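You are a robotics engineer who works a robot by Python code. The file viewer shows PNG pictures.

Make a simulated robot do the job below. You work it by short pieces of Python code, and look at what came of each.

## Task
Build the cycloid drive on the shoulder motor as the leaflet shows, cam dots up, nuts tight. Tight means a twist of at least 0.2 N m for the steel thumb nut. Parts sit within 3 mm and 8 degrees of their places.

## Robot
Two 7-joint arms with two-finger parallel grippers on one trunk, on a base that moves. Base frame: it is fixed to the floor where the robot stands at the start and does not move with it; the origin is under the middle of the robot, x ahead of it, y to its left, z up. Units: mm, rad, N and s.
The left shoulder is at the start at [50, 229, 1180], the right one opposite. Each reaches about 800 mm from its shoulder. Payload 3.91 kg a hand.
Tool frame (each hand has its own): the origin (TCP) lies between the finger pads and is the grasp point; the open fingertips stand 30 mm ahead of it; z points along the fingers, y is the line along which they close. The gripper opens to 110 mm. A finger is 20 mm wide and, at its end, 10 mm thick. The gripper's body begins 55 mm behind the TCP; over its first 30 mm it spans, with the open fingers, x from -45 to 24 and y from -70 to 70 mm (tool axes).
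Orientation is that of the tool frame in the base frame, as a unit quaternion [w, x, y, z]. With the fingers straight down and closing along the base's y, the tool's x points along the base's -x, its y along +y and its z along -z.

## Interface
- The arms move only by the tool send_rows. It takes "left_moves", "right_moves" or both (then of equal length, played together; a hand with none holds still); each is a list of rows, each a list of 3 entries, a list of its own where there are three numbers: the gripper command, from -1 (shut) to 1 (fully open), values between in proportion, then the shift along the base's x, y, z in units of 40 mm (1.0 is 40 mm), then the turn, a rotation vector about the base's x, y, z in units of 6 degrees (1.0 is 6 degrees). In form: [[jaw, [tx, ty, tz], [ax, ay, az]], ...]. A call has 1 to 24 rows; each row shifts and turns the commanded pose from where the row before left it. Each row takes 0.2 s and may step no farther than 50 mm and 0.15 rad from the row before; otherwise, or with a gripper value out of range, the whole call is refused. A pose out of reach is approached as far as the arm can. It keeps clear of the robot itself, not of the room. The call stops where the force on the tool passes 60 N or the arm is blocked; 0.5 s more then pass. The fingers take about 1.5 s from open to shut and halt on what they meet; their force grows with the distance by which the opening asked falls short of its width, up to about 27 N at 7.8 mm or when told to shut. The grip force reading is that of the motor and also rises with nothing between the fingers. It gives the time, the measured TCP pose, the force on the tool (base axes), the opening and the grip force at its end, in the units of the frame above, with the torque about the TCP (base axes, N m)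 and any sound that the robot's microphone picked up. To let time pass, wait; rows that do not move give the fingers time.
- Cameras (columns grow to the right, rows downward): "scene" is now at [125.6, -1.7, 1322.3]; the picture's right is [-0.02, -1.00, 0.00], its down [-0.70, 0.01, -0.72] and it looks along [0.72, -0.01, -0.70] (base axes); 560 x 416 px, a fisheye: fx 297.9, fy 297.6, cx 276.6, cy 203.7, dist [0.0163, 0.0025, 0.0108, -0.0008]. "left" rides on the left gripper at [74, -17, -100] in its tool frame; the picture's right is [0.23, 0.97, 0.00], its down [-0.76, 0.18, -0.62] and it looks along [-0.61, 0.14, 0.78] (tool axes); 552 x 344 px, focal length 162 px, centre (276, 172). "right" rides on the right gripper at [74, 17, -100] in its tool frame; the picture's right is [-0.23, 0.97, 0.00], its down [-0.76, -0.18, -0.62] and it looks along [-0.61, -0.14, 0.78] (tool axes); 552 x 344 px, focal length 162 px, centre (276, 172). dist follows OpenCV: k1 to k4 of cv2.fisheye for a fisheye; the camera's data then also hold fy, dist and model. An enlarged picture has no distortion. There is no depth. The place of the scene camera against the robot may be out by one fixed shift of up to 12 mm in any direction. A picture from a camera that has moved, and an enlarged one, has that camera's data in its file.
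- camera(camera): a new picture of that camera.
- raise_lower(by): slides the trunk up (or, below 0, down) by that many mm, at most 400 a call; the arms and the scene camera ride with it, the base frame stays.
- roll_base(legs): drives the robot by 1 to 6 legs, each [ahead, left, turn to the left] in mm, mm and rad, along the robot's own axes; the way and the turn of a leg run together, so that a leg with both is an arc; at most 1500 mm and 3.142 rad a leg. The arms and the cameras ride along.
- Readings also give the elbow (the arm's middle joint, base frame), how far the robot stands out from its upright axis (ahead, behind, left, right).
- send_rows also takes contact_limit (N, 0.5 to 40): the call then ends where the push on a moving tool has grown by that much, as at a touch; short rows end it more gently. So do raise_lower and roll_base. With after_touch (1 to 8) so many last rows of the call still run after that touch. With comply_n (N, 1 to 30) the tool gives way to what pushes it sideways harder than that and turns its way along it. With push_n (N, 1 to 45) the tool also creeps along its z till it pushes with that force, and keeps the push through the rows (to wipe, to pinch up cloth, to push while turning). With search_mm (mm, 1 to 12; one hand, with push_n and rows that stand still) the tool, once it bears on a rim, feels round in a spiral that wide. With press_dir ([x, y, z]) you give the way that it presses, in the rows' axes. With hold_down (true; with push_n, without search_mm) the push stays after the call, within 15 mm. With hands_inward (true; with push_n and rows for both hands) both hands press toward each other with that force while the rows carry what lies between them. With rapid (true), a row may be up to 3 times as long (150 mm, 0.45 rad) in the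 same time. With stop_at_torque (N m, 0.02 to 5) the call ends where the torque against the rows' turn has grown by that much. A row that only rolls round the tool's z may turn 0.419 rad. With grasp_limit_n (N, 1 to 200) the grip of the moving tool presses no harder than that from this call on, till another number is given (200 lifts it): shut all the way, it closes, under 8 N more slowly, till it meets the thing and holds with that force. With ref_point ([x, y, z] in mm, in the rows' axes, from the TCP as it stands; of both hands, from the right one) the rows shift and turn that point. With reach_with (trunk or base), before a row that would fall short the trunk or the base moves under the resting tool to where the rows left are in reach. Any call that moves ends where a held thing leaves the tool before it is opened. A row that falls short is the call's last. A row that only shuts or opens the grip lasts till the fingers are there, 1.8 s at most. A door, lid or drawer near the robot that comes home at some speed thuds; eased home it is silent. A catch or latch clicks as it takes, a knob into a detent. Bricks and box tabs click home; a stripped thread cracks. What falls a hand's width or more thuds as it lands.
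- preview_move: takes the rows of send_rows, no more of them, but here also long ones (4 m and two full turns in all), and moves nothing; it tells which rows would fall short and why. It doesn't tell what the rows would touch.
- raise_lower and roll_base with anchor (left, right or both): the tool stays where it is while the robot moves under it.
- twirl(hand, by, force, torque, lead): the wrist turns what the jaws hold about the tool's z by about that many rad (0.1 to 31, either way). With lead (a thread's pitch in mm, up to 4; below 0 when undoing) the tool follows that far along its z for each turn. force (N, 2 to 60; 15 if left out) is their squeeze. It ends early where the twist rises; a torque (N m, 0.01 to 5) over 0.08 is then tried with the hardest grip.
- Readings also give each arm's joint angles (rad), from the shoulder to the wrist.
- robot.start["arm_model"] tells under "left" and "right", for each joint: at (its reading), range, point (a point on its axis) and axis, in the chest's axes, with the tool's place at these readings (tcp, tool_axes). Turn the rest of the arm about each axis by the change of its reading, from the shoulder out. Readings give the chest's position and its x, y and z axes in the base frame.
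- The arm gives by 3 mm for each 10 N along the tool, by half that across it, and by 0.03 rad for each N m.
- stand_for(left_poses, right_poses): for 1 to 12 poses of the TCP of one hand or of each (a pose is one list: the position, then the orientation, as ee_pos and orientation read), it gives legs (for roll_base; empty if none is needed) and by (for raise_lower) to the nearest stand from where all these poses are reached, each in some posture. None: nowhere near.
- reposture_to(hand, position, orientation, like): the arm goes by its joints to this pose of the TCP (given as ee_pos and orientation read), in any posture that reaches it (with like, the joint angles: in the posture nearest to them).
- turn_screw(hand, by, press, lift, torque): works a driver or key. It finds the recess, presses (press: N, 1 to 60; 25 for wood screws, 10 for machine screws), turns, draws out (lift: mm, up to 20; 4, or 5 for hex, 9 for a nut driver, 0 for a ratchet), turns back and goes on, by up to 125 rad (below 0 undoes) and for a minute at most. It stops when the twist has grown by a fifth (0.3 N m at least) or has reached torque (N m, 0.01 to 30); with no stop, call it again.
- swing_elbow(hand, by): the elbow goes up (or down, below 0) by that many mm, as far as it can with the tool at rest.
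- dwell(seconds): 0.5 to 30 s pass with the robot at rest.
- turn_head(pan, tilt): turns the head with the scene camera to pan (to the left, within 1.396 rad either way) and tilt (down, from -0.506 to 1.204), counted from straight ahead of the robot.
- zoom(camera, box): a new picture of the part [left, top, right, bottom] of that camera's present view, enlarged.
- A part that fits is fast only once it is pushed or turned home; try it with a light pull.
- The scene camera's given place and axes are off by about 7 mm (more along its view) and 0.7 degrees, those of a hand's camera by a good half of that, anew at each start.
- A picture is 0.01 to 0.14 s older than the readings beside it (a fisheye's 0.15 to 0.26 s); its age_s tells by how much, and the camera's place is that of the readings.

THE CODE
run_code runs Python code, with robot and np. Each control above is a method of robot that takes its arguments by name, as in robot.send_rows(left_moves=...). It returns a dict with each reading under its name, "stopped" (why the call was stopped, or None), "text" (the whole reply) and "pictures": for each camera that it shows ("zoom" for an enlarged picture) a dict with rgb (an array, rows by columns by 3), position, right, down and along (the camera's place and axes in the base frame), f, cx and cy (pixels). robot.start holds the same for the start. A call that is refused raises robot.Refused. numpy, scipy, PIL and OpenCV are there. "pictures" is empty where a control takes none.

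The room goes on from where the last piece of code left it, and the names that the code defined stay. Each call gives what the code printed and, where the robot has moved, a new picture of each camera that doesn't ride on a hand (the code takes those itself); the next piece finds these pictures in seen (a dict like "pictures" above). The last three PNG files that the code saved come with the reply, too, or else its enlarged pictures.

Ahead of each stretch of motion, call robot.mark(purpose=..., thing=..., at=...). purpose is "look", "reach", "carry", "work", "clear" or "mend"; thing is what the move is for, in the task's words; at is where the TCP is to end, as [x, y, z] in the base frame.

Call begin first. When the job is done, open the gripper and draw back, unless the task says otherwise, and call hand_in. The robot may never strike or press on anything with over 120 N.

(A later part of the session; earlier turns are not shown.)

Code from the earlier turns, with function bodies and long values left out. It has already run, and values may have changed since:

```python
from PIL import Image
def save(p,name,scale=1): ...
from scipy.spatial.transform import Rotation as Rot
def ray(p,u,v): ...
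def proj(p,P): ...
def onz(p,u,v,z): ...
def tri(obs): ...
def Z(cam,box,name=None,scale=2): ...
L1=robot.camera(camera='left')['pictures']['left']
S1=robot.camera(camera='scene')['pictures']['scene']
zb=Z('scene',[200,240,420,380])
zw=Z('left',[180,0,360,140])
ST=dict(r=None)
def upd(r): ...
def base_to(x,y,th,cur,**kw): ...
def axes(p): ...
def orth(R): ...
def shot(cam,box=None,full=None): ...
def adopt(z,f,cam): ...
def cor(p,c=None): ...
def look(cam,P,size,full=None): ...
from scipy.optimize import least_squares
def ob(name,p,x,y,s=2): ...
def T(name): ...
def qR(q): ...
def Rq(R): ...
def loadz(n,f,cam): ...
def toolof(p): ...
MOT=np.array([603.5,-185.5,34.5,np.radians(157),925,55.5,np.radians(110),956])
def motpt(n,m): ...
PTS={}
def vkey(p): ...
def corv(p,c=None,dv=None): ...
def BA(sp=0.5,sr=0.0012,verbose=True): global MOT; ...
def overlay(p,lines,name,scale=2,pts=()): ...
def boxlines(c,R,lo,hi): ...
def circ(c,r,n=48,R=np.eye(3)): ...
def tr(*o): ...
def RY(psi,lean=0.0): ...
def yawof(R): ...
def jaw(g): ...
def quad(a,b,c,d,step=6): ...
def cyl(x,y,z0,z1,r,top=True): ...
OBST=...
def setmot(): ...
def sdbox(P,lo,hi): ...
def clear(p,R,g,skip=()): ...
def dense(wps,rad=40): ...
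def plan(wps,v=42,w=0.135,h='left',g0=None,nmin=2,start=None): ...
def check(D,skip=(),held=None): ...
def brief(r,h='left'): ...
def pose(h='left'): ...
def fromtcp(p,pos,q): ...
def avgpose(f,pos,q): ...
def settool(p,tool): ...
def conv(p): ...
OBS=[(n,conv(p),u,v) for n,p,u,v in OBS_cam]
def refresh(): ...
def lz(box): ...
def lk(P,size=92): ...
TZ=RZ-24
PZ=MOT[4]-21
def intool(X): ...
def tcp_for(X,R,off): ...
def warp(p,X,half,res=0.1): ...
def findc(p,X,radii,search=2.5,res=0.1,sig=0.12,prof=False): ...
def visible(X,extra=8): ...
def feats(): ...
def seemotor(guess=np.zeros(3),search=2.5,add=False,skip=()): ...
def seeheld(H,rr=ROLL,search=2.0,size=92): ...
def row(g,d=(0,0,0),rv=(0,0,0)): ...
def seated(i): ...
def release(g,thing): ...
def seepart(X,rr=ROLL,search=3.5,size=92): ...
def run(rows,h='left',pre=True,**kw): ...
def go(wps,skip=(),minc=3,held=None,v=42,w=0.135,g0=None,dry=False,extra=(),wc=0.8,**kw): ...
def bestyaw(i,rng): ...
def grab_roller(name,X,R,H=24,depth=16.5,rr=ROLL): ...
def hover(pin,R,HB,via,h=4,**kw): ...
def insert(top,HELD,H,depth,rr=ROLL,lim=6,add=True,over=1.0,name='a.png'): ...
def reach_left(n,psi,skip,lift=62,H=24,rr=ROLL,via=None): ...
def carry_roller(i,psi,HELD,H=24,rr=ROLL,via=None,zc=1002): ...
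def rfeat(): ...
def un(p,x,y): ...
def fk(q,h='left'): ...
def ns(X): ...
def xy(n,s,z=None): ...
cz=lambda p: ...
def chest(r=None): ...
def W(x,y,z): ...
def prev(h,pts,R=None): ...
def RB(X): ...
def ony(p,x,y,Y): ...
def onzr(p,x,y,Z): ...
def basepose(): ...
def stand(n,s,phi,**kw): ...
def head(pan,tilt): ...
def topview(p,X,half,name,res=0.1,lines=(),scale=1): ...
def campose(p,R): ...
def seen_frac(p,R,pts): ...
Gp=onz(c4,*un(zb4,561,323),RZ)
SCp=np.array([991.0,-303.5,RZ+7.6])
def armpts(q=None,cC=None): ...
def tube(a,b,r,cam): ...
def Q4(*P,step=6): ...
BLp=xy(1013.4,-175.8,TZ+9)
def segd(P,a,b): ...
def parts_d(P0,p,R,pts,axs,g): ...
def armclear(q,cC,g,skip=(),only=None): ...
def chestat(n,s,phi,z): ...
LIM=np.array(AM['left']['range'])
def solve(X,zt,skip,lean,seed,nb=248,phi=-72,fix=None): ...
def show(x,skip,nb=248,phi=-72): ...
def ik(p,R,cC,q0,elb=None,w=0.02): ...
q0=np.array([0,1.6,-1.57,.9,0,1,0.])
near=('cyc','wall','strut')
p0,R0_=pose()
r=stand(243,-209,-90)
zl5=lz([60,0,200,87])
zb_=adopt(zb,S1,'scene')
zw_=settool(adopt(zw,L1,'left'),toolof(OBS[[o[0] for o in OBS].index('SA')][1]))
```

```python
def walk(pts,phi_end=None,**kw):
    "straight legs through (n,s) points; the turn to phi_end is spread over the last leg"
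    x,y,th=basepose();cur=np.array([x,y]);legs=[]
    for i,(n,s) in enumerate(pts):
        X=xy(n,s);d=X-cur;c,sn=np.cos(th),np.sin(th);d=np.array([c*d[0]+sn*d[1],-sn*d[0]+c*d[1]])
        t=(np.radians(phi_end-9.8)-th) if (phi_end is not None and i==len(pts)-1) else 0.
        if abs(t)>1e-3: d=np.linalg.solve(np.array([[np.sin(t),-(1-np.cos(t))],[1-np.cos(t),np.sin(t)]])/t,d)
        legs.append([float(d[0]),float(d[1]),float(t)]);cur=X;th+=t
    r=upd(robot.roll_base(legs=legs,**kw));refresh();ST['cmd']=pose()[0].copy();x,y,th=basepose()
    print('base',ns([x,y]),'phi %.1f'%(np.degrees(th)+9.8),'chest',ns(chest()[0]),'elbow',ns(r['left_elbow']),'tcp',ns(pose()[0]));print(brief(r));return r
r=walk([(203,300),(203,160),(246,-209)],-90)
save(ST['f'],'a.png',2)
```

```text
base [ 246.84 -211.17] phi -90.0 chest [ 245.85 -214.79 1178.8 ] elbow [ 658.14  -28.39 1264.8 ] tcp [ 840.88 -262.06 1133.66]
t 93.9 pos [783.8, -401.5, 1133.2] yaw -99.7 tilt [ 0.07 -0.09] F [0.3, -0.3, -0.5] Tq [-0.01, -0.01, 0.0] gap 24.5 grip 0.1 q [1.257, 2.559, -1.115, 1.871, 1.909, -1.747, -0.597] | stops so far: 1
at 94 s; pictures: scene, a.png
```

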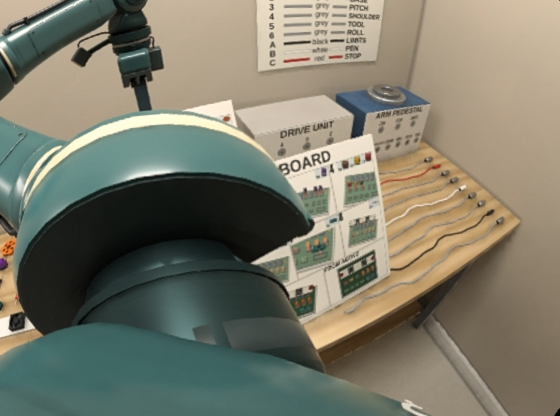

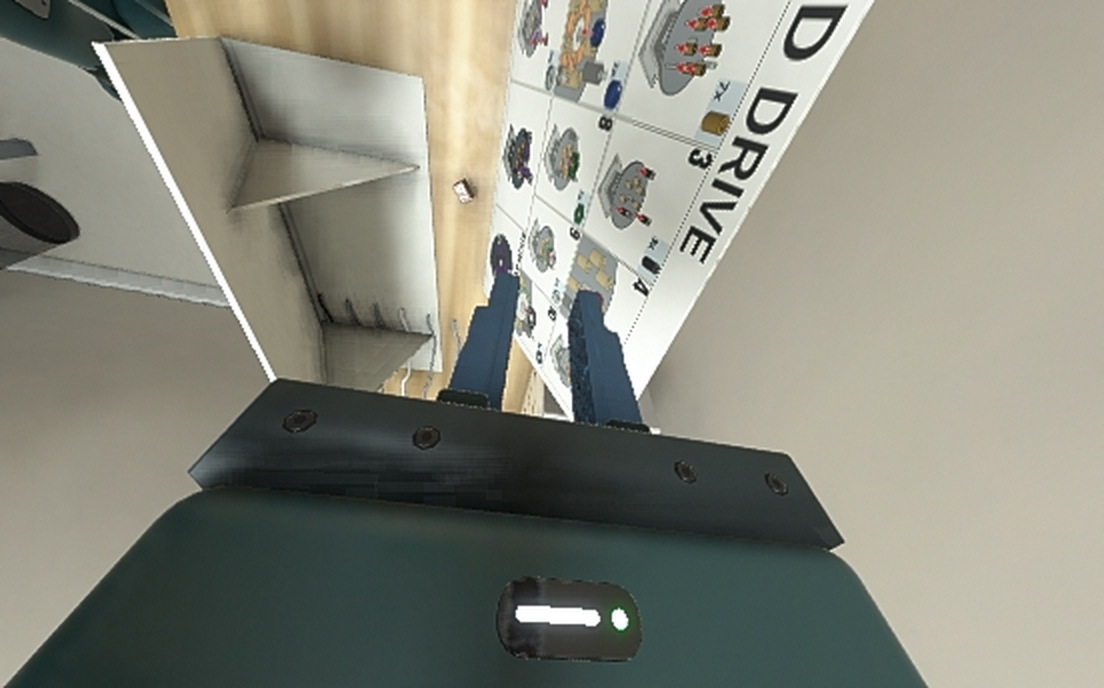

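```python
r=upd(robot.raise_lower(by=35));refresh();ST['cmd']=pose()[0].copy();print(brief(r),r['chest position'])
R=RY(-99.8)
go([(xy(1006,-259,1150),R,26,40),(xy(1008,-259,1060),R,26)],v=40)
def status(g=26,skip=()):
    r=ST['r'];print('   elbow',ns(r['left_elbow']),'chest',ns(chest()[0]),'tcp',ns(pose()[0]),armclear(r['left_joint angles'],chest(),g,skip)[:3])
status()
X,z=seepart(Gp,search=5);overlay(cor(z),[circ(X,3.95),circ(X-[0,0,.6],7)],'a.png');print(ns(X))
overlay(cor(ST['f']),[np.array([xy(930,s,1065) for s in range(-440,-180,20)]),np.array([xy(1064,s,TZ) for s in range(-440,-100,20)])],'b.png')
```

```text
t 95.0 pos [784.2, -402.4, 1169.3] yaw -99.7 tilt [-0.01 -0.16] F [0.5, 0.0, 0.5] Tq [0.01, 0.0, 0.01] gap 24.5 grip 0.1 q [1.255, 2.56, -1.115, 1.869, 1.911, -1.747, -0.597] | stops so far: 1 [205.0, -252.9, 1211.5]
8 rows; clear [(14.0, 'wall', 'body', (949.0, -427.0, 1062.0)), (46.4, 'cyc', 'fing', (949.0, -427.0, 1072.0)), (122.0, 'strut', 'tip', (949.0, -427.0, 1060.0))]
t 97.2 pos [948.8, -425.6, 1057.5] yaw -99.7 tilt [-0.01 -0.16] F [-0.4, -0.2, -0.7] Tq [-0.01, -0.04, 0.02] gap 24.5 grip 0.1 q [1.297, 2.159, -1.456, 1.143, 1.758, -1.529, -1.009] | left joints allow a turn about the tool's z of: [1.92, -4.363] | stops so far: 1
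   cam-tool [ 948.91 -426.32 1058.32] yaw -99.66 tilt [-0.01 -0.21] move err [-0.3   0.47 -1.68]
   cmd-meas [ 0.21 -0.33  1.18]
   elbow [ 743.64 -115.1  1256.8 ] chest [ 245.04 -214.22 1211.5 ] tcp [1007.63 -258.59 1058.32] [(14.4, 'wall', 'body'), (46.2, 'cyc', 'fing'), (121.7, 'strut', 'tip')]
part [ 952.19 -425.32  824.06] off [-0.1  1.9  0. ] score 0.55
[1010.69 -257.04  824.06]
at 97 s; pictures: scene, a.png, b.png
```

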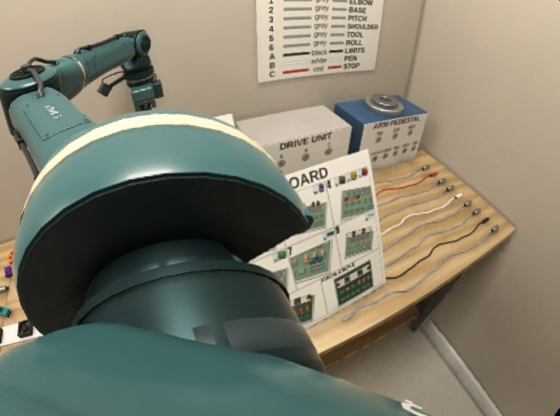

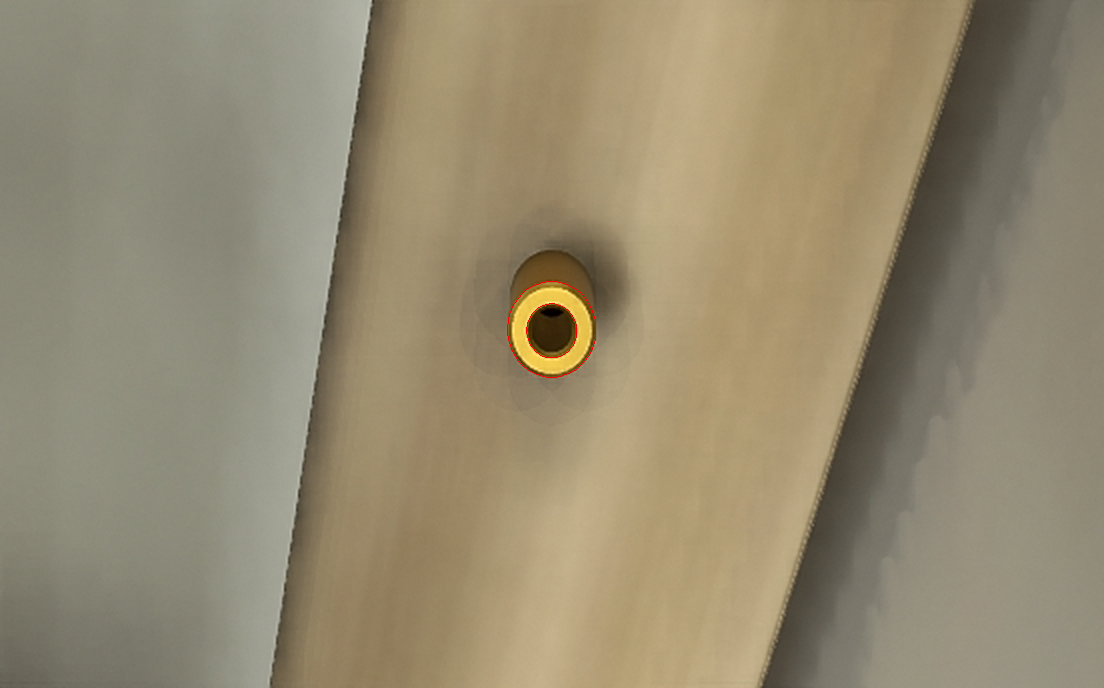

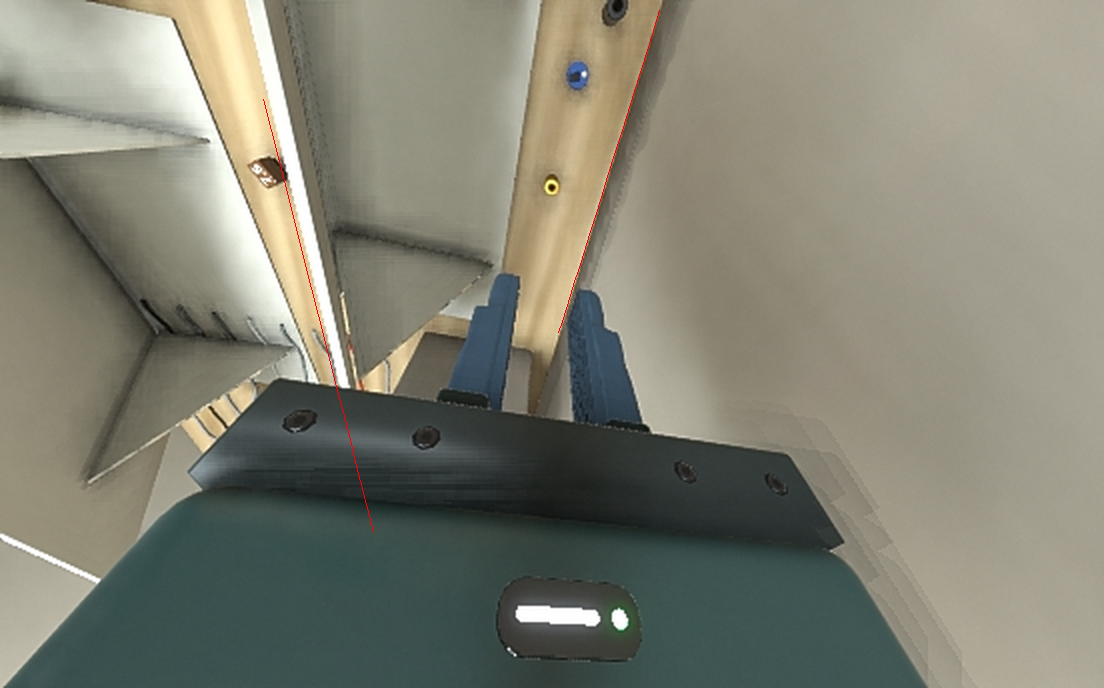

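```python
Gp=X.copy();bl5=lk(BLp,45);sc5=lk(SCp,92);topview(bl5,BLp,14,'a.png',res=0.03)
r=upd(robot.swing_elbow(hand='left',by=130));refresh();print(brief(r));status()
go([([Gp[0]-1.5,Gp[1],930],R,26)],v=30,skip=('G',));status(skip=('G',))
```

```text
t 99.1 pos [948.7, -425.3, 1057.6] yaw -99.7 tilt [0. 0.] F [-0.6, 0.4, -0.2] Tq [0.02, 0.02, -0.02] gap 24.5 grip 0.1 q [0.267, 2.201, -1.559, 1.145, 2.827, -1.079, -1.408] | stops so far: 1
   elbow [ 738.33 -221.26 1371.5 ] chest [ 245.09 -214.51 1211.7 ] tcp [1007.5  -258.3  1058.44] [(14.5, 'wall', 'body'), (46.1, 'cyc', 'fing'), (121.8, 'strut', 'tip')]
6 rows; clear [(12.8, 'wall', 'body', (951.0, -425.0, 930.0)), (20.0, 'cyc', 'body', (950.0, -426.0, 1006.0)), (69.6, 'strut', 'body', (951.0, -425.0, 930.0))]
t 100.8 pos [952.0, -424.3, 928.8] yaw -100.1 tilt [-0.15  0.18] F [0.1, 0.2, 0.2] Tq [-0.01, 0.0, 0.02] gap 24.5 grip 0.0 q [0.77, 1.965, -1.833, 1.072, 2.475, -0.944, -1.257] | left joints allow a turn about the tool's z of: [1.92, -4.363] | stops so far: 1
   cam-tool [ 952.13 -424.49  928.98] yaw -100.10 tilt [-0.15  0.13] move err [ 1.66  0.32 -0.17]
   cmd-meas [-0.96 -0.67  0.86]
   elbow [ 771.63 -189.02 1285.3 ] chest [ 245.98 -214.36 1214.2 ] tcp [1010.49 -256.24  928.98] [(10.6, 'wall', 'body'), (33.3, 'cyc', 'body'), (87.0, 'strut', 'body')]
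at 101 s; pictures: scene, a.png
```

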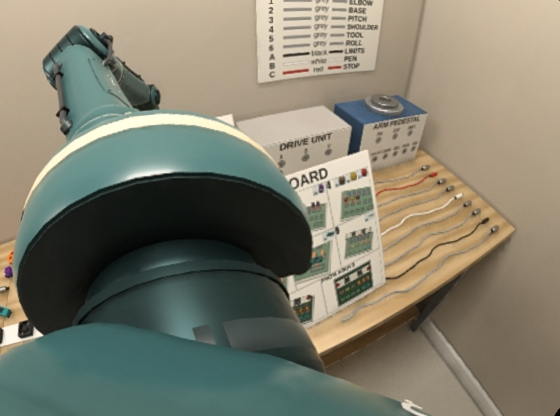

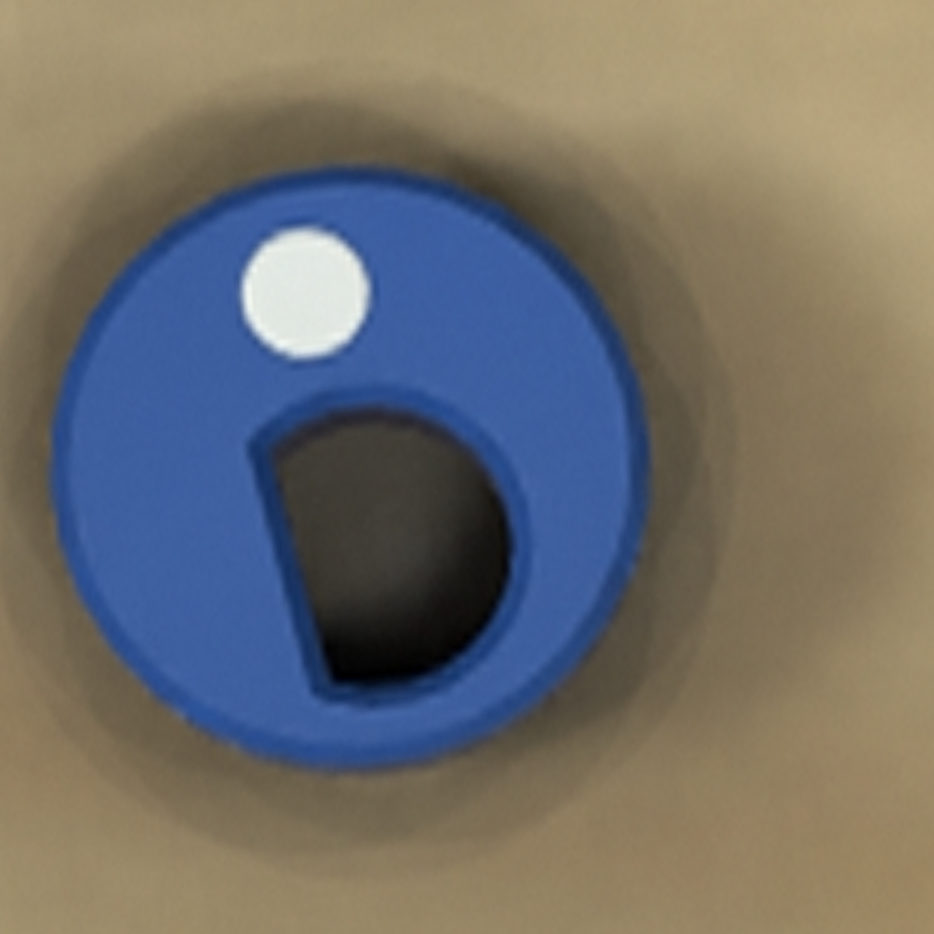

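```python
go([([Gp[0]-0.5,Gp[1],868],R,26)],v=30,skip=('G',));status(skip=('G',))
X,z=seepart(Gp,search=4);overlay(cor(z),[circ(X,3.95),circ(X-[0,0,.6],7)],'a.png');print(ns(X))
q=np.array(ST['r']['left_joint angles']);cC=chest();pf,Rf,pts,_=armpts(q,cC);print('fk-meas',ns(pf)-ns(pose()[0]))
for el in[pts[3],pts[3]+[0,-70,60]]:
    q2,e=ik(pf+[0,0,-21],R,cC,q,el);print(ns(armpts(q2,cC)[2][3]),armclear(q2,cC,24,('G',),near)[:2])
```

```text
4 rows; clear [(11.7, 'wall', 'body', (951.0, -425.0, 930.0)), (31.9, 'cyc', 'wrist', (951.0, -425.0, 930.0)), (36.5, 'cycfoot', 'tip', (952.0, -425.0, 868.0)), (66.5, 'strut', 'body', (951.0, -425.0, 904.0))]
t 102.0 pos [951.5, -426.2, 866.8] yaw -99.7 tilt [-0.01 -0.16] F [-0.3, -0.5, 0.2] Tq [0.04, -0.02, 0.04] gap 24.5 grip 0.0 q [0.937, 1.836, -2.093, 0.977, 2.564, -0.852, -1.307] | left joints allow a turn about the tool's z of: [1.745, -4.363] | stops so far: 1
   cam-tool [ 951.59 -426.18  867.89] yaw -99.72 tilt [ 0.02 -0.15] move err [-0.87 -1.39  0.58]
   cmd-meas [-0.06  0.51  0.2 ]
   elbow [ 777.09 -205.94 1243.3 ] chest [ 245.09 -214.51 1212.7 ] tcp [1010.25 -257.99  867.89] [(11.9, 'wall', 'body'), (17.4, 'cyc', 'fore'), (36.8, 'cycfoot', 'tip')]
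part [ 952.09 -425.18  824.06] off [-0.1   0.14  0.  ] score 0.42
[1010.57 -256.92  824.06]
fk-meas [-0.17  0.02  0.51]
[ 780.19 -213.24 1226.08] [(2.4, 'cyc', 'fore'), (11.9, 'wall', 'body')]
[ 782.7  -235.36 1233.  ] [(4.2, 'cyc', 'fore'), (12.0, 'wall', 'body')]
at 102 s; pictures: scene, a.png
```

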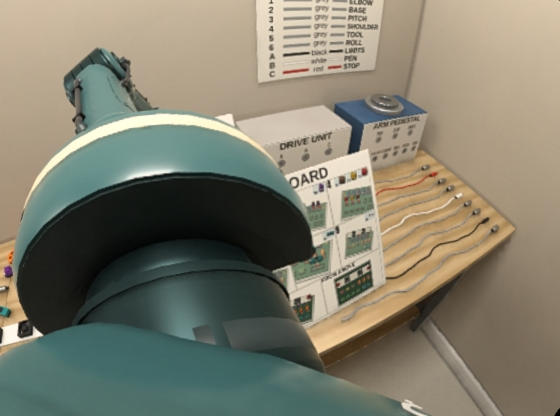

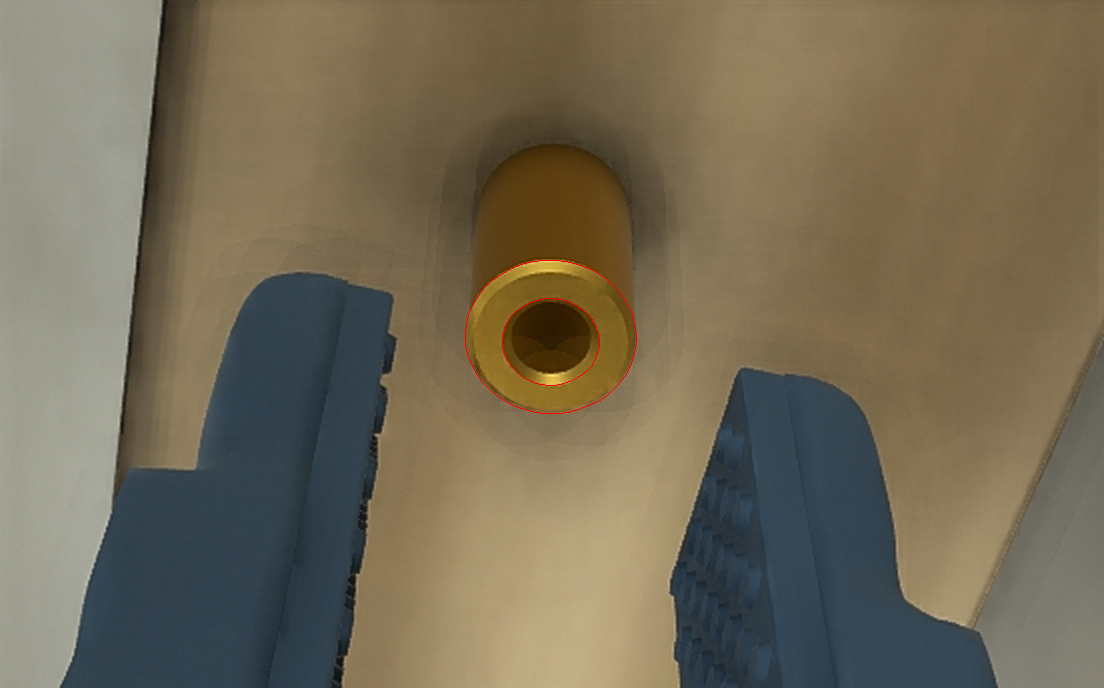

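```python
r=upd(robot.swing_elbow(hand='left',by=20));refresh();print(brief(r));status(skip=('G',))
X,z=seepart(X,search=3)
p,Rn=pose();dlt=np.array([X[0],X[1],X[2]+23.2])-(p+0.5*(ST['cmd']-p));print(dlt)
OBST.pop('G')
r=run([row(jaw(26),[dlt[0],dlt[1],dlt[2]/4])]+[row(jaw(26),[0,0,dlt[2]/4])]*3,contact_limit=5);status()
z=lk(X,92);overlay(cor(z),[circ(X,3.95),circ(X-[0,0,.6],7)],'a.png');print(intool(X))
```

```text
t 102.9 pos [951.3, -426.0, 867.0] yaw -99.7 tilt [ 0.07 -0.09] F [0.2, 0.3, 0.4] Tq [0.0, 0.02, -0.01] gap 24.5 grip 0.1 q [0.763, 1.806, -2.026, 0.974, 2.709, -0.824, -1.374] | stops so far: 1
   elbow [ 782.69 -221.31 1251.  ] chest [ 245.56 -214.33 1215.4 ] tcp [1010.01 -257.84  868.11] [(12.1, 'wall', 'body'), (18.9, 'cyc', 'fore'), (36.9, 'cycfoot', 'tip')]
part [ 952.07 -425.08  824.06] off [-0.02  0.1   0.  ] score 0.42
[  0.62   0.75 -20.84]
t 104.2 pos [952.7, -423.6, 847.6] yaw -99.7 tilt [ 0.15 -0.18] F [0.6, 0.4, 0.8] Tq [-0.02, -0.01, 0.0] gap 24.5 grip 0.1 q [0.967, 1.765, -2.229, 0.918, 2.707, -0.815, -1.386] | left joints allow a turn about the tool's z of: [1.745, -4.363] | stops so far: 1
   cam-tool [ 953.17 -424.16  848.11] yaw -99.81 tilt [ 0.16 -0.17] move err [1.17 1.08 0.84]
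   cmd-meas [-0.72 -0.53 -0.61]
   elbow [ 779.84 -220.08 1229.5 ] chest [ 245.55 -214.23 1215.  ] tcp [1011.46 -255.73  848.11] [(4.3, 'cyc', 'fore'), (10.8, 'wall', 'body'), (20.2, 'cycfoot', 'tip')]
[-1.03 -1.   24.05]
at 104 s; pictures: scene, a.png
```

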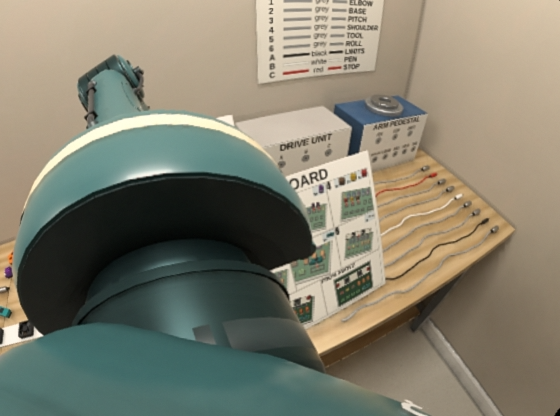

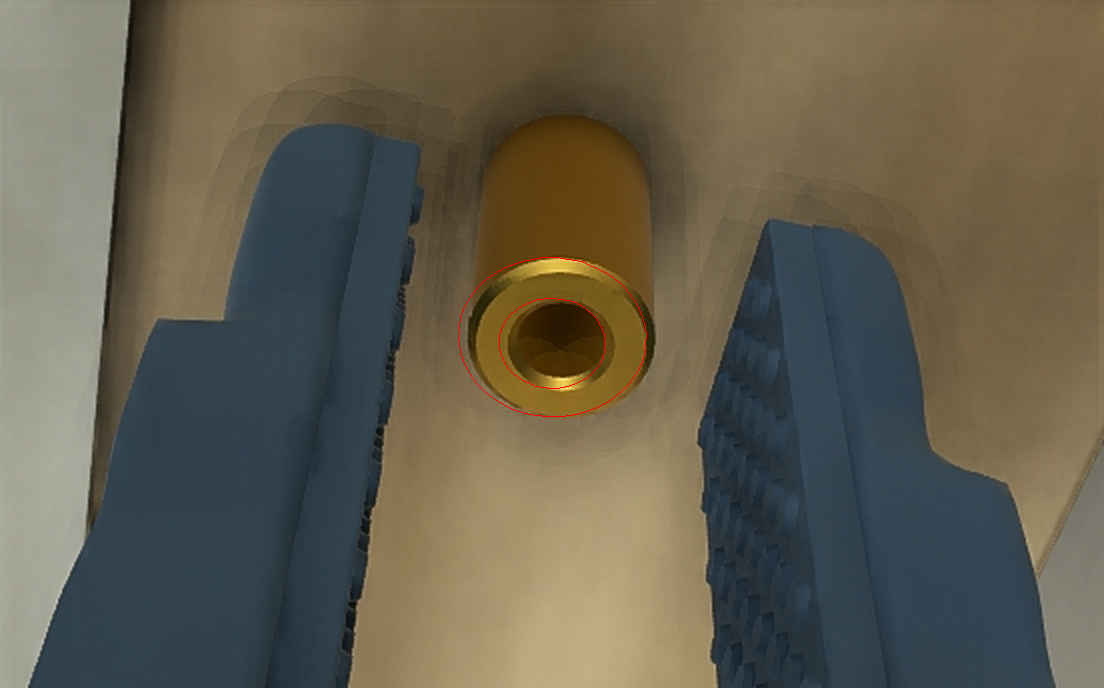

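```python
r=run([row(-1)],pre=False);ST['held']=([-8,-8,20],[8,8,49]);HELD,z=seeheld(intool(X));HB=HELD+[0,0,24]
assert 11.5<r['left_finger_gap']<14.5
pin=motpt('P2',MOT);robot.mark(purpose='carry',thing='brass roller onto its pin',at=[float(pin[0]),float(pin[1]),float(PZ+HB[2])])
p0,R0_=pose()
go([(p0+[0,0,12],R0_,0)],held=14,v=12);status(14)
go([(xy(1006,-257,960),R0_,0,30),(xy(1004,-257,1150),R0_,0,35),(xy(800,-290,1150),RY(-80),0)],held=14,v=42);status(14)
HELD2,z=seeheld(HELD);save(z,'a.png',2)
```

```text
t 104.8 pos [953.1, -424.5, 846.8] yaw -99.7 tilt [ 0.15 -0.18] F [-0.1, 0.3, 0.4] Tq [0.02, 0.02, 0.04] gap 12.7 grip 27.2 q [0.969, 1.761, -2.236, 0.916, 2.714, -0.813, -1.389] | left_mean force: [0.11, -0.09, 0.22] | left joints allow a turn about the tool's z of: [1.745, -4.363] | stops so far: 1
   cam-tool [ 952.59 -423.95  846.3 ] yaw -99.74 tilt [ 0.09 -0.2 ] move err [-0.58  0.2  -1.82]
   cmd-meas [-0.1  -0.52  0.85]
held [-0.74 -0.13 22.24] score 0.37
3 rows; clear [(11.2, 'wall', 'body', (953.0, -424.0, 847.0)), (23.7, 'cycfoot', 'tip', (953.0, -424.0, 847.0)), (32.1, 'cyc', 'wrist', (953.0, -424.0, 847.0))]
t 105.7 pos [951.3, -424.1, 859.3] yaw -99.7 tilt [ 0.07 -0.09] F [0.0, -0.2, 0.1] Tq [0.01, -0.02, 0.04] gap 12.7 grip 27.1 q [0.935, 1.801, -2.152, 0.951, 2.639, -0.827, -1.349] | left joints allow a turn about the tool's z of: [1.745, -4.363] | stops so far: 1
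   cam-tool [ 951.76 -423.93  859.3 ] yaw -99.75 tilt [ 0.1  -0.11] move err [-0.91 -0.39  1.68]
   cmd-meas [ 0.57 -0.09 -0.58]
   elbow [ 778.72 -214.79 1239.8 ] chest [ 245.66 -214.31 1215.  ] tcp [1010.03 -255.75  859.3 ] [(11.2, 'wall', 'body'), (11.7, 'cyc', 'fore'), (32.1, 'cycfoot', 'tip')]
13 rows; clear [(11.6, 'wall', 'body', (952.0, -424.0, 859.0)), (17.1, 'cyc', 'body', (947.0, -424.0, 1007.0)), (31.6, 'cycfoot', 'tip', (952.0, -424.0, 859.0)), (66.2, 'strut', 'body', (950.0, -424.0, 903.0))]
t 108.8 pos [740.8, -422.0, 1149.5] yaw -80.0 tilt [0.16 0.01] F [-0.6, -0.8, -1.1] Tq [0.0, 0.0, 0.02] gap 12.7 grip 26.3 q [1.278, 2.56, -1.121, 2.053, 1.918, -1.703, -0.086] | left joints allow a turn about the tool's z of: [2.967, -2.967] | stops so far: 1
   cam-tool [ 740.71 -421.13 1150.18] yaw -80.03 tilt [0.19 0.03] move err [ 2.2   0.73 -0.28]
   cmd-meas [-1.14 -0.57 -0.21]
   elbow [ 658.95  -26.63 1291.  ] chest [ 245.66 -214.31 1212.6 ] tcp [ 801.58 -288.91 1150.18] [(122.4, 'cyc', 'tip'), (130.0, 'board', 'tip'), (150.0, 'strut', 'tip')]
held [-0.76 -0.15 22.24] score 0.41
at 109 s; pictures: scene, a.png
```

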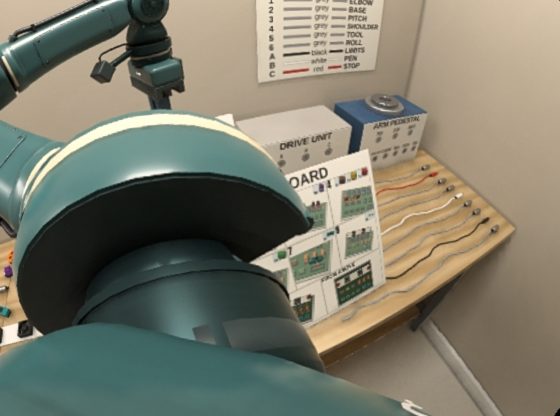

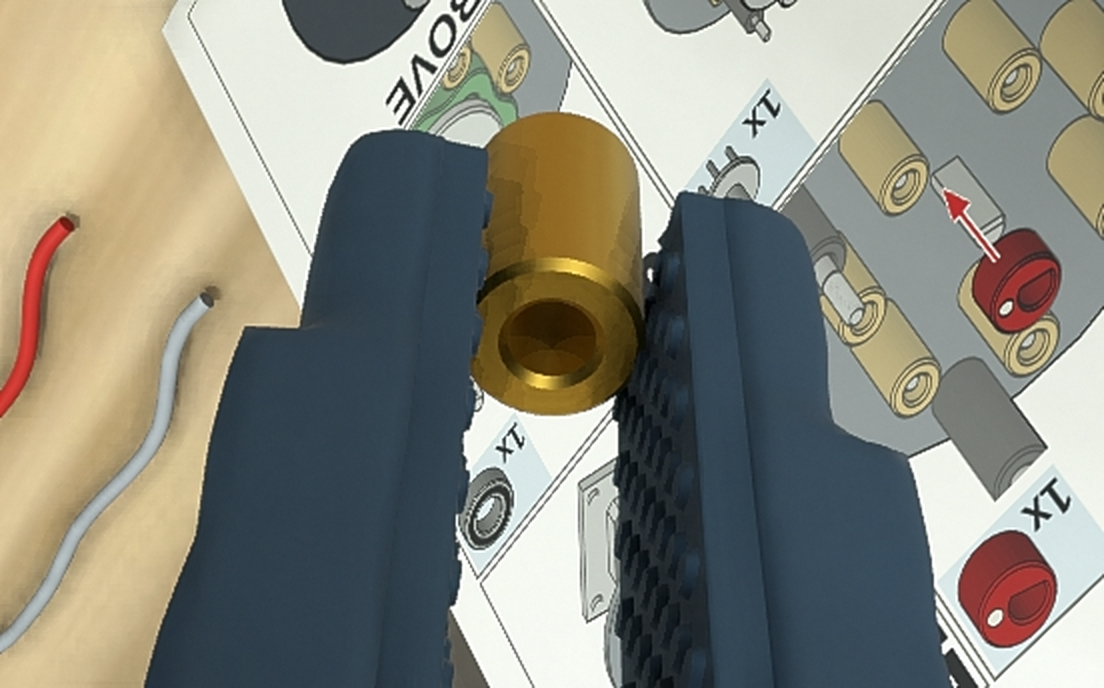

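```python
def leanpose(X,psi,lean,low,ahead=0):
    "TCP so that the fingertips' lowest corner is at height low, 'ahead' mm past the axis X"
    R=RY(psi,lean);sg=1 if R[2,0]<0 else -1;corner=R@np.array([10*sg,0,30]);hz=R[:,2].copy();hz[2]=0;hz/=max(np.linalg.norm(hz),1e-9)
    return np.array([X[0],X[1],low])+hz*ahead-corner,R
def elbows(S,Wc,k=24):
    d=np.linalg.norm(Wc-S);u=(Wc-S)/d;a=(310.6**2-300.6**2+d*d)/(2*d)
    if d>607: return []
    r=np.sqrt(310.6**2-a*a);e1=np.array([0,0,1.])-u*u[2];e1/=np.linalg.norm(e1);e2=np.cross(e1,u)
    return [(t,S+u*a+r*(e1*np.cos(np.radians(t))+e2*np.sin(np.radians(t)))) for t in(0,30,60,90)]
def shoulder(cC): return cC[0]+cC[1]@np.array([50,229,0])
Pn={n:OBST[n][np.linalg.norm(OBST[n][:,:2]-xy(950,-50),axis=1)<260] for n in['cyc','strut','wall','SC','blue','cycfoot','red','bdrv']}
def quick(p,R,cC,skip,g):
    Wc=p-R[:,2]*190;S=shoulder(cC);P0=np.vstack([Pn[n] for n in Pn if n not in skip]);out=[]
    E=elbows(S,Wc)
    if not E: return None
    D=parts_d(P0,p,R,np.array([S,S,S,E[0][1],S,Wc]),np.zeros((7,3))+[0,0,1e-3],g);hand=min((D[k].min(),k) for k in('tip','fing','body','cam','wrist'))
    return round(float(hand[0]),1),hand[1],[round(float(segd(P0,e,Wc).min()-26)) for t,e in E],round(float(np.linalg.norm(Wc-S)))
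cC=chestat(209,200,-85,1110)
for nm,X,low,ah,skip,g in[('SC',SCp,TZ+15,-2,('SC',),28),('blue',BLp,TZ+1.5,0,('SC','blue'),30)]:
    for lean in(-35,-42,-50,-58):
        print(nm,lean,[(dl,quick(*leanpose(X,80.2+dl,lean,low,ah),cC,skip,g)) for dl in(10,20,30)])
```

```text
SC -35 [(10, (-1.0, 'body', [12, 19, 24, 27], 605)), (20, (5.4, 'body', [2, 12, 20, 24], 587)), (30, (5.8, 'body', [-11, -1, 8, 12], 573))]
SC -42 [(10, (1.6, 'body', [30, 39, 46, 47], 598)), (20, (8.8, 'body', [19, 30, 38, 42], 577)), (30, (4.9, 'body', [4, 15, 22, 26], 560))]
SC -50 [(10, (3.2, 'body', [50, 51, 51, 51], 594)), (20, (12.6, 'body', [37, 50, 57, 61], 569)), (30, (4.8, 'body', [21, 32, 38, 40], 549))]
SC -58 [(10, (4.6, 'body', [55, 55, 55, 55], 593)), (20, (16.5, 'body', [54, 67, 75, 78], 566)), (30, (5.3, 'body', [37, 48, 53, 54], 542))]
blue -35 [(10, None), (20, (0.0, 'body', [-24, -25, -20, -15], 594)), (30, (-2.6, 'body', [-23, -24, -24, -24], 581))]
blue -42 [(10, (-0.3, 'body', [-10, -1, 5, 9], 602)), (20, (-8.4, 'body', [-23, -11, -1, 4], 583)), (30, (-7.1, 'body', [-24, -25, -15, -10], 567))]
blue -50 [(10, (-4.1, 'body', [9, 20, 28, 32], 597)), (20, (-13.5, 'body', [-5, 8, 18, 23], 574)), (30, (-14.7, 'body', [-22, -9, 0, 5], 556))]
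blue -58 [(10, (-6.0, 'body', [26, 38, 47, 51], 595)), (20, (-17.1, 'body', [12, 26, 35, 40], 570)), (30, (-22.1, 'body', [-7, 6, 14, 18], 549))]
at 109 s; pictures: none, as the robot has not moved
```

```python
r=walk([(207,200)],-85)
r=upd(robot.raise_lower(by=-100));refresh();ST['cmd']=pose()[0].copy();print(brief(r),r['chest position'],r['stands out']);status(14)
head(0.95,0.75)
R=RY(-36)
go([([pin[0]+3,pin[1]+8,1008],R,0,25),(tcp_for(pin+[0,0,26],R,HB),R,0,14),(tcp_for(pin+[0,0,4],R,HB),R,0)],held=14,v=38,dry=True)
```

```text
base [203.91 197.79] phi -85.3 chest [ 206.99  193.46 1213.2 ] elbow [ 606.8   414.53 1295.6 ] tcp [ 766.98  165.48 1148.84]
t 111.5 pos [783.2, 32.8, 1147.2] yaw -75.5 tilt [0.07 0.09] F [0.0, -0.6, -0.4] Tq [0.01, 0.02, 0.0] gap 12.7 grip 27.0 q [1.278, 2.56, -1.122, 2.051, 1.918, -1.7, -0.087] | stops so far: 1
t 113.2 pos [785.4, 34.8, 1049.0] yaw -75.5 tilt [0.16 0.02] F [-0.4, -0.3, -0.4] Tq [0.01, 0.01, -0.01] gap 12.7 grip 26.7 q [1.272, 2.562, -1.124, 2.051, 1.92, -1.695, -0.089] | stops so far: 1 [237.3, 157.4, 1112.9] [446.0, 295.0, 616.0, 590.0]
   elbow [ 605.49  415.63 1196.8 ] chest [ 207.05  195.49 1112.9 ] tcp [ 767.78  167.09 1050.25] [(186.5, 'cyc', 'wrist'), (207.3, 'tray', 'tip'), (219.4, 'T0', 'wrist')]
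10 rows; clear [(20.1, 'P2', 'tip', (630.0, -158.0, 964.0)), (20.2, 'roll1', 'tip', (630.0, -158.0, 964.0)), (21.2, 'roll3', 'tip', (630.0, -158.0, 964.0)), (35.3, 'T0', 'tip', (630.0, -158.0, 982.0))]
every row is in reach
at 114 s; pictures: scene
```

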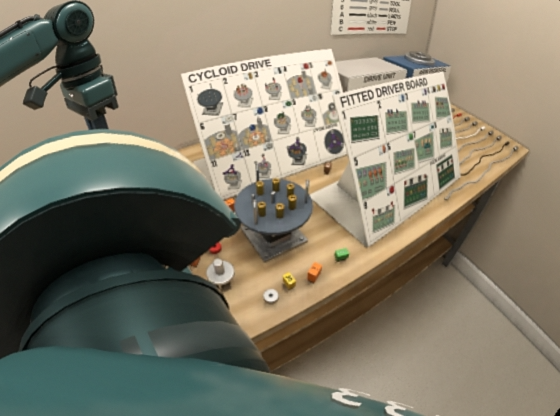

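```python
hover(pin,R,HB,[([pin[0]+3,pin[1]+8,1010],R,0,25)]);status(14)
left=insert(pin,HELD,24,21,over=1.5)
s=look('scene',[610,-188,915],92);save(s,'b.png',2)
```

```text
10 rows; clear [(20.1, 'P2', 'tip', (630.0, -158.0, 964.0)), (20.2, 'roll1', 'tip', (630.0, -158.0, 964.0)), (21.2, 'roll3', 'tip', (630.0, -158.0, 964.0)), (35.3, 'T0', 'tip', (630.0, -158.0, 982.0))]
t 117.5 pos [630.6, -160.2, 962.3] yaw -36.1 tilt [-0.07  0.14] F [0.6, -0.1, 0.5] Tq [0.01, 0.02, 0.01] gap 12.7 grip 26.4 q [0.724, 1.902, -0.728, 2.239, 1.784, -1.438, 1.463] | left joints allow a turn about the tool's z of: [4.363, -1.571] | stops so far: 1
   cam-tool [ 630.2  -158.85  963.31] yaw -36.11 tilt [-0.07  0.16] move err [ 0.33 -0.47 -0.64]
   cmd-meas [-0.2   0.38  0.69]
   elbow [ 732.87  233.96 1190.5 ] chest [ 206.75  196.05 1112.6 ] tcp [648.04 -49.26 963.31] [(18.7, 'P2', 'tip'), (18.8, 'roll1', 'tip'), (20.3, 'roll3', 'tip')]
motor offset [ 0.07 -0.07 -0.36] yaw 0.04 {'R0': 0.3, 'R1': 0.16, 'R4': 0.23, 'R5': 0.18, 'R6': 0.49, 'T0': 0.12, 'T2': 0.02}
held [-0.86 -0.12 22.24] score 0.38
err [-0.27  0.39 -3.45] applied [-0.17  0.2  -3.79]
t 119.8 pos [629.9, -158.7, 938.4] yaw -36.1 tilt [-0.04  0.25] F [1.0, 0.2, 0.2] Tq [-0.03, -0.02, 0.03] gap 12.7 grip 27.2 q [0.693, 1.894, -0.787, 2.25, 1.726, -1.367, 1.473] STOP stopped in row 7 (left hand): the force on the tool changed by as much as was asked; the commanded pose now lies on the row's line, as far along as the tool got | left joints allow a turn about the tool's z of: [4.363, -1.571] | stops so far: 1 | stopped in row 7 (left hand): the force on the tool changed by as much as was asked; the commanded pose now lies on the row's line, as far along as the tool got
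   cam-tool [ 629.59 -159.17  939.42] yaw -36.11 tilt [-0.02  0.18] move err [-0.43 -0.52  2.39]
   cmd-meas [0. 0. 0.]
left to go 0.6
at 120 s; pictures: scene, a.png, b.png
```

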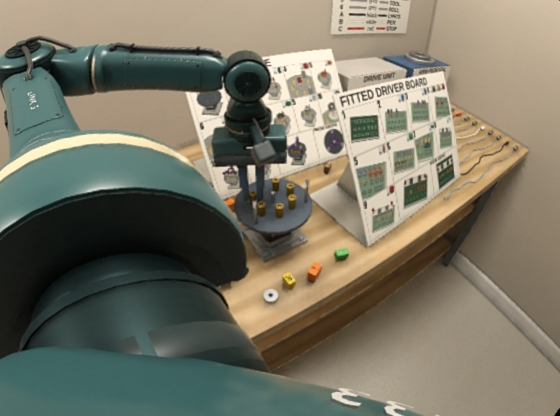

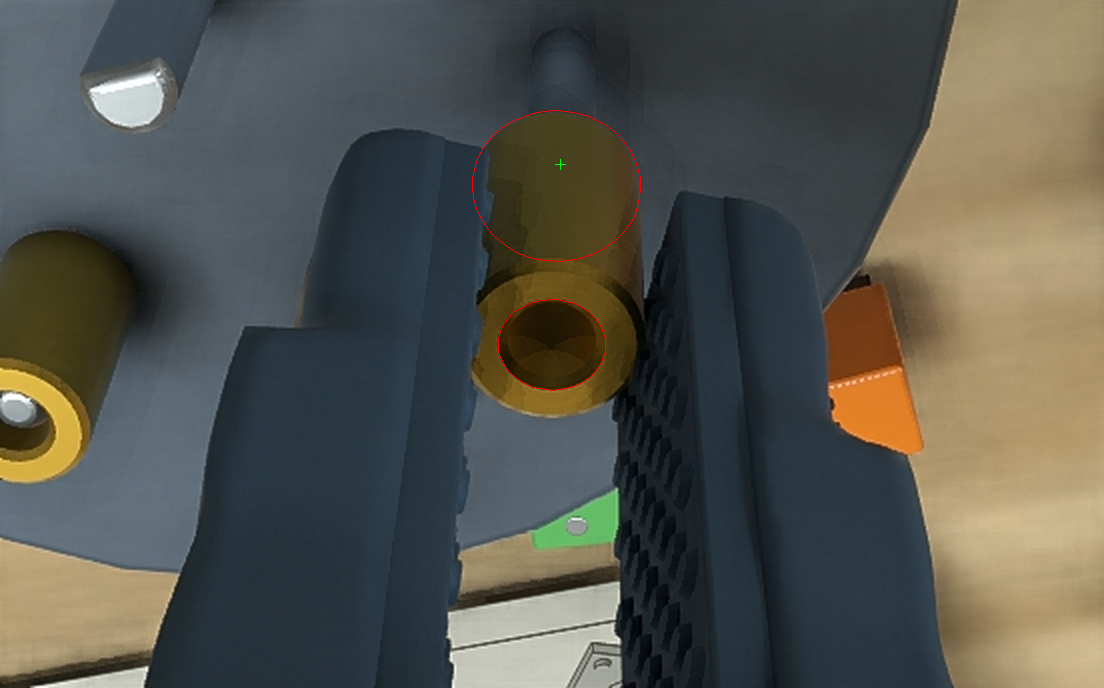

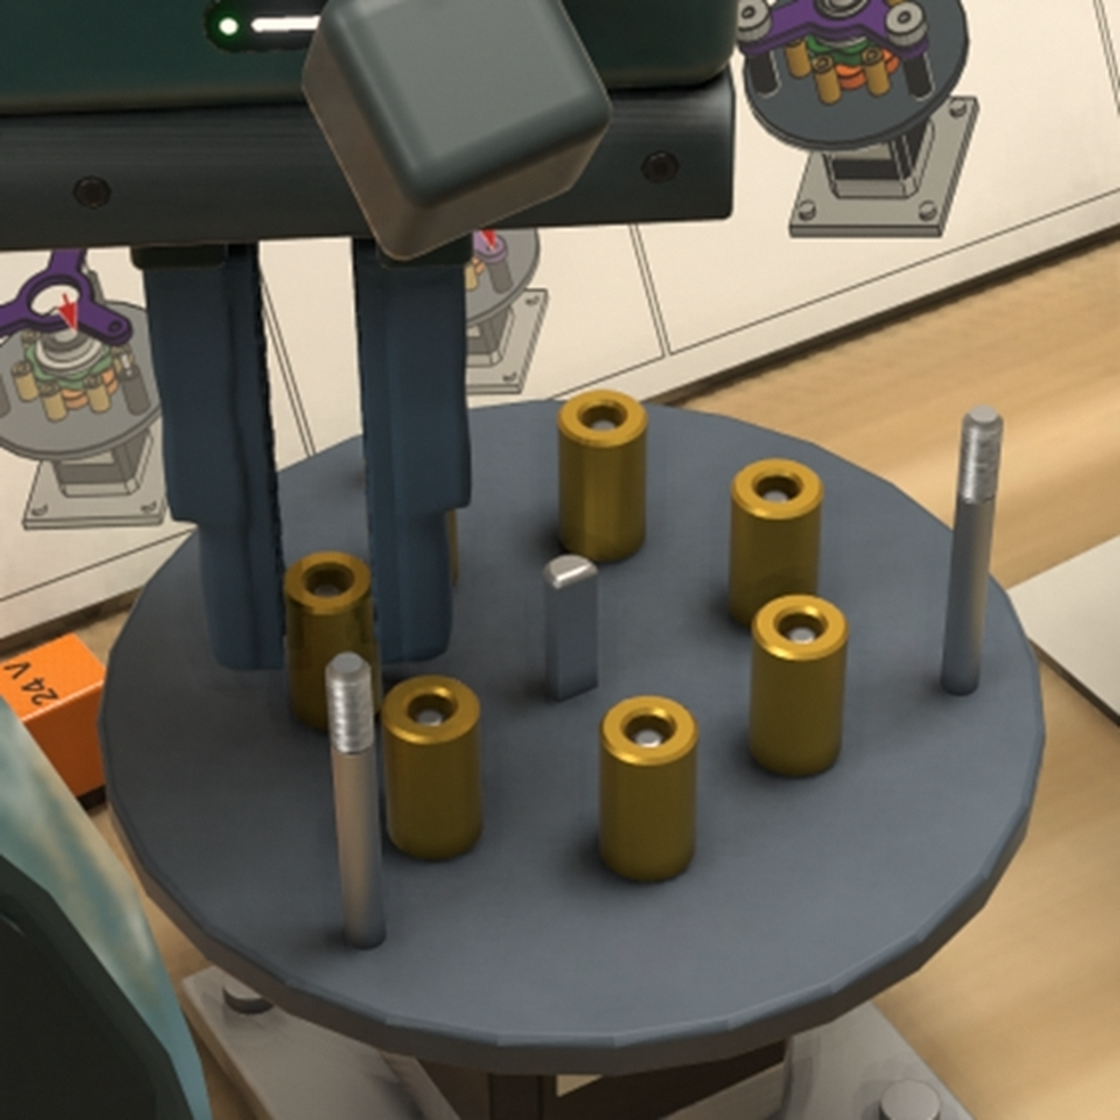

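```python
release(21,'brass roller');seated(2)
d=seemotor(add=True);rfeat()
for i in range(3):
    T_=motpt('T%d'%i,MOT);print(i,[(psi,clear(np.array([T_[0],T_[1],PZ+20+30]),RY(psi),23,skip=('T%d'%i,))[0][:2]) for psi in range(-130,40,20)])
p0,R0_=pose();X=PTS['SB']
OBST['post']=cyl(*xy(790,612),TZ,TZ+75,8)
for psi in[-10,30]:
    R=RY(psi)
    go([(p0+[0,0,65],R0_,21,25),(xy(760,150,990),RY((psi-36)/2),28,110),([X[0]+10,X[1]-10,930],R,28,40),([X[0],X[1],X[2]+45],R,28,5),([X[0],X[1],X[2]+18],R,28)],skip=('SB','roll2'),dry=True,v=46)
```

```text
t 121.1 pos [629.8, -158.9, 938.4] yaw -36.1 tilt [-0.07  0.14] F [0.0, 0.1, 0.1] Tq [0.05, 0.0, -0.03] gap 20.8 grip 0.1 q [0.691, 1.892, -0.785, 2.25, 1.726, -1.367, 1.473] | left_mean force: [0.43, 0.6, 0.24] | left joints allow a turn about the tool's z of: [4.363, -1.571] | stops so far: 1
   cam-tool [ 629.49 -159.33  939.42] yaw -36.12 tilt [-0.04  0.12] move err [-0.1  -0.16  0.  ]
   cmd-meas [ 0.07  0.11 -0.  ]
motor offset [-0.23 -0.47  0.14] yaw 0.06 {'R0': 0.32, 'R1': 0.15, 'R2': 0.2, 'R4': 0.23, 'R5': 0.18, 'R6': 0.56, 'T0': 0.12, 'T2': 0.05}
0 [(-130, (-4.0, 'roll1')), (-110, (-1.2, 'roll1')), (-90, (3.6, 'roll1')), (-70, (8.7, 'roll1')), (-50, (7.3, 'roll1')), (-30, (2.5, 'roll1')), (-10, (-2.9, 'roll1')), (10, (-4.0, 'roll1')), (30, (-4.0, 'roll1'))]
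1 [(-130, (-3.8, 'roll3')), (-110, (-3.5, 'roll3')), (-90, (-2.8, 'roll3')), (-70, (1.9, 'roll3')), (-50, (6.6, 'roll3')), (-30, (8.1, 'roll4')), (-10, (7.5, 'roll3')), (10, (3.0, 'roll3')), (30, (-2.7, 'roll3'))]
2 [(-130, (8.4, 'roll6')), (-110, (4.4, 'roll5')), (-90, (3.2, 'roll5')), (-70, (4.6, 'roll5')), (-50, (0.7, 'roll6')), (-30, (-1.0, 'roll6')), (-10, (0.2, 'roll6')), (10, (-1.3, 'roll6')), (30, (2.3, 'roll6'))]
15 rows; clear [(10.4, 'roll1', 'tip', (630.0, -159.0, 939.0)), (10.8, 'shaft', 'tip', (630.0, -159.0, 939.0)), (11.7, 'roll3', 'tip', (630.0, -159.0, 939.0)), (37.3, 'T0', 'tip', (630.0, -159.0, 987.0))]
left hand would fall short: row 8, 9, 10, 11, 12, 13, 14, 15 (row 8: joint 2, 6 at its end (1 is at the shoulder); short by 35.0 mm and 0.035 rad; another posture of the arm reaches the last pose; with reach_with the robot looks for a place from which the rows are in reach)
16 rows; clear [(10.4, 'roll1', 'tip', (630.0, -159.0, 939.0)), (10.8, 'shaft', 'tip', (630.0, -159.0, 939.0)), (11.7, 'roll3', 'tip', (630.0, -159.0, 939.0)), (37.3, 'T0', 'tip', (630.0, -159.0, 987.0))]
left hand would fall short: row 8, 9, 10, 11, 12, 13, 14, 15, 16 (row 8: joint 2, 6 at its end (1 is at the shoulder); short by 12.0 mm and 0.035 rad; another posture of the arm reaches the last pose; with reach_with the robot looks for a place from which the rows are in reach)
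at 121 s; pictures: scene, 464_zoom.png, 465_zoom.png, 466_zoom.png
```

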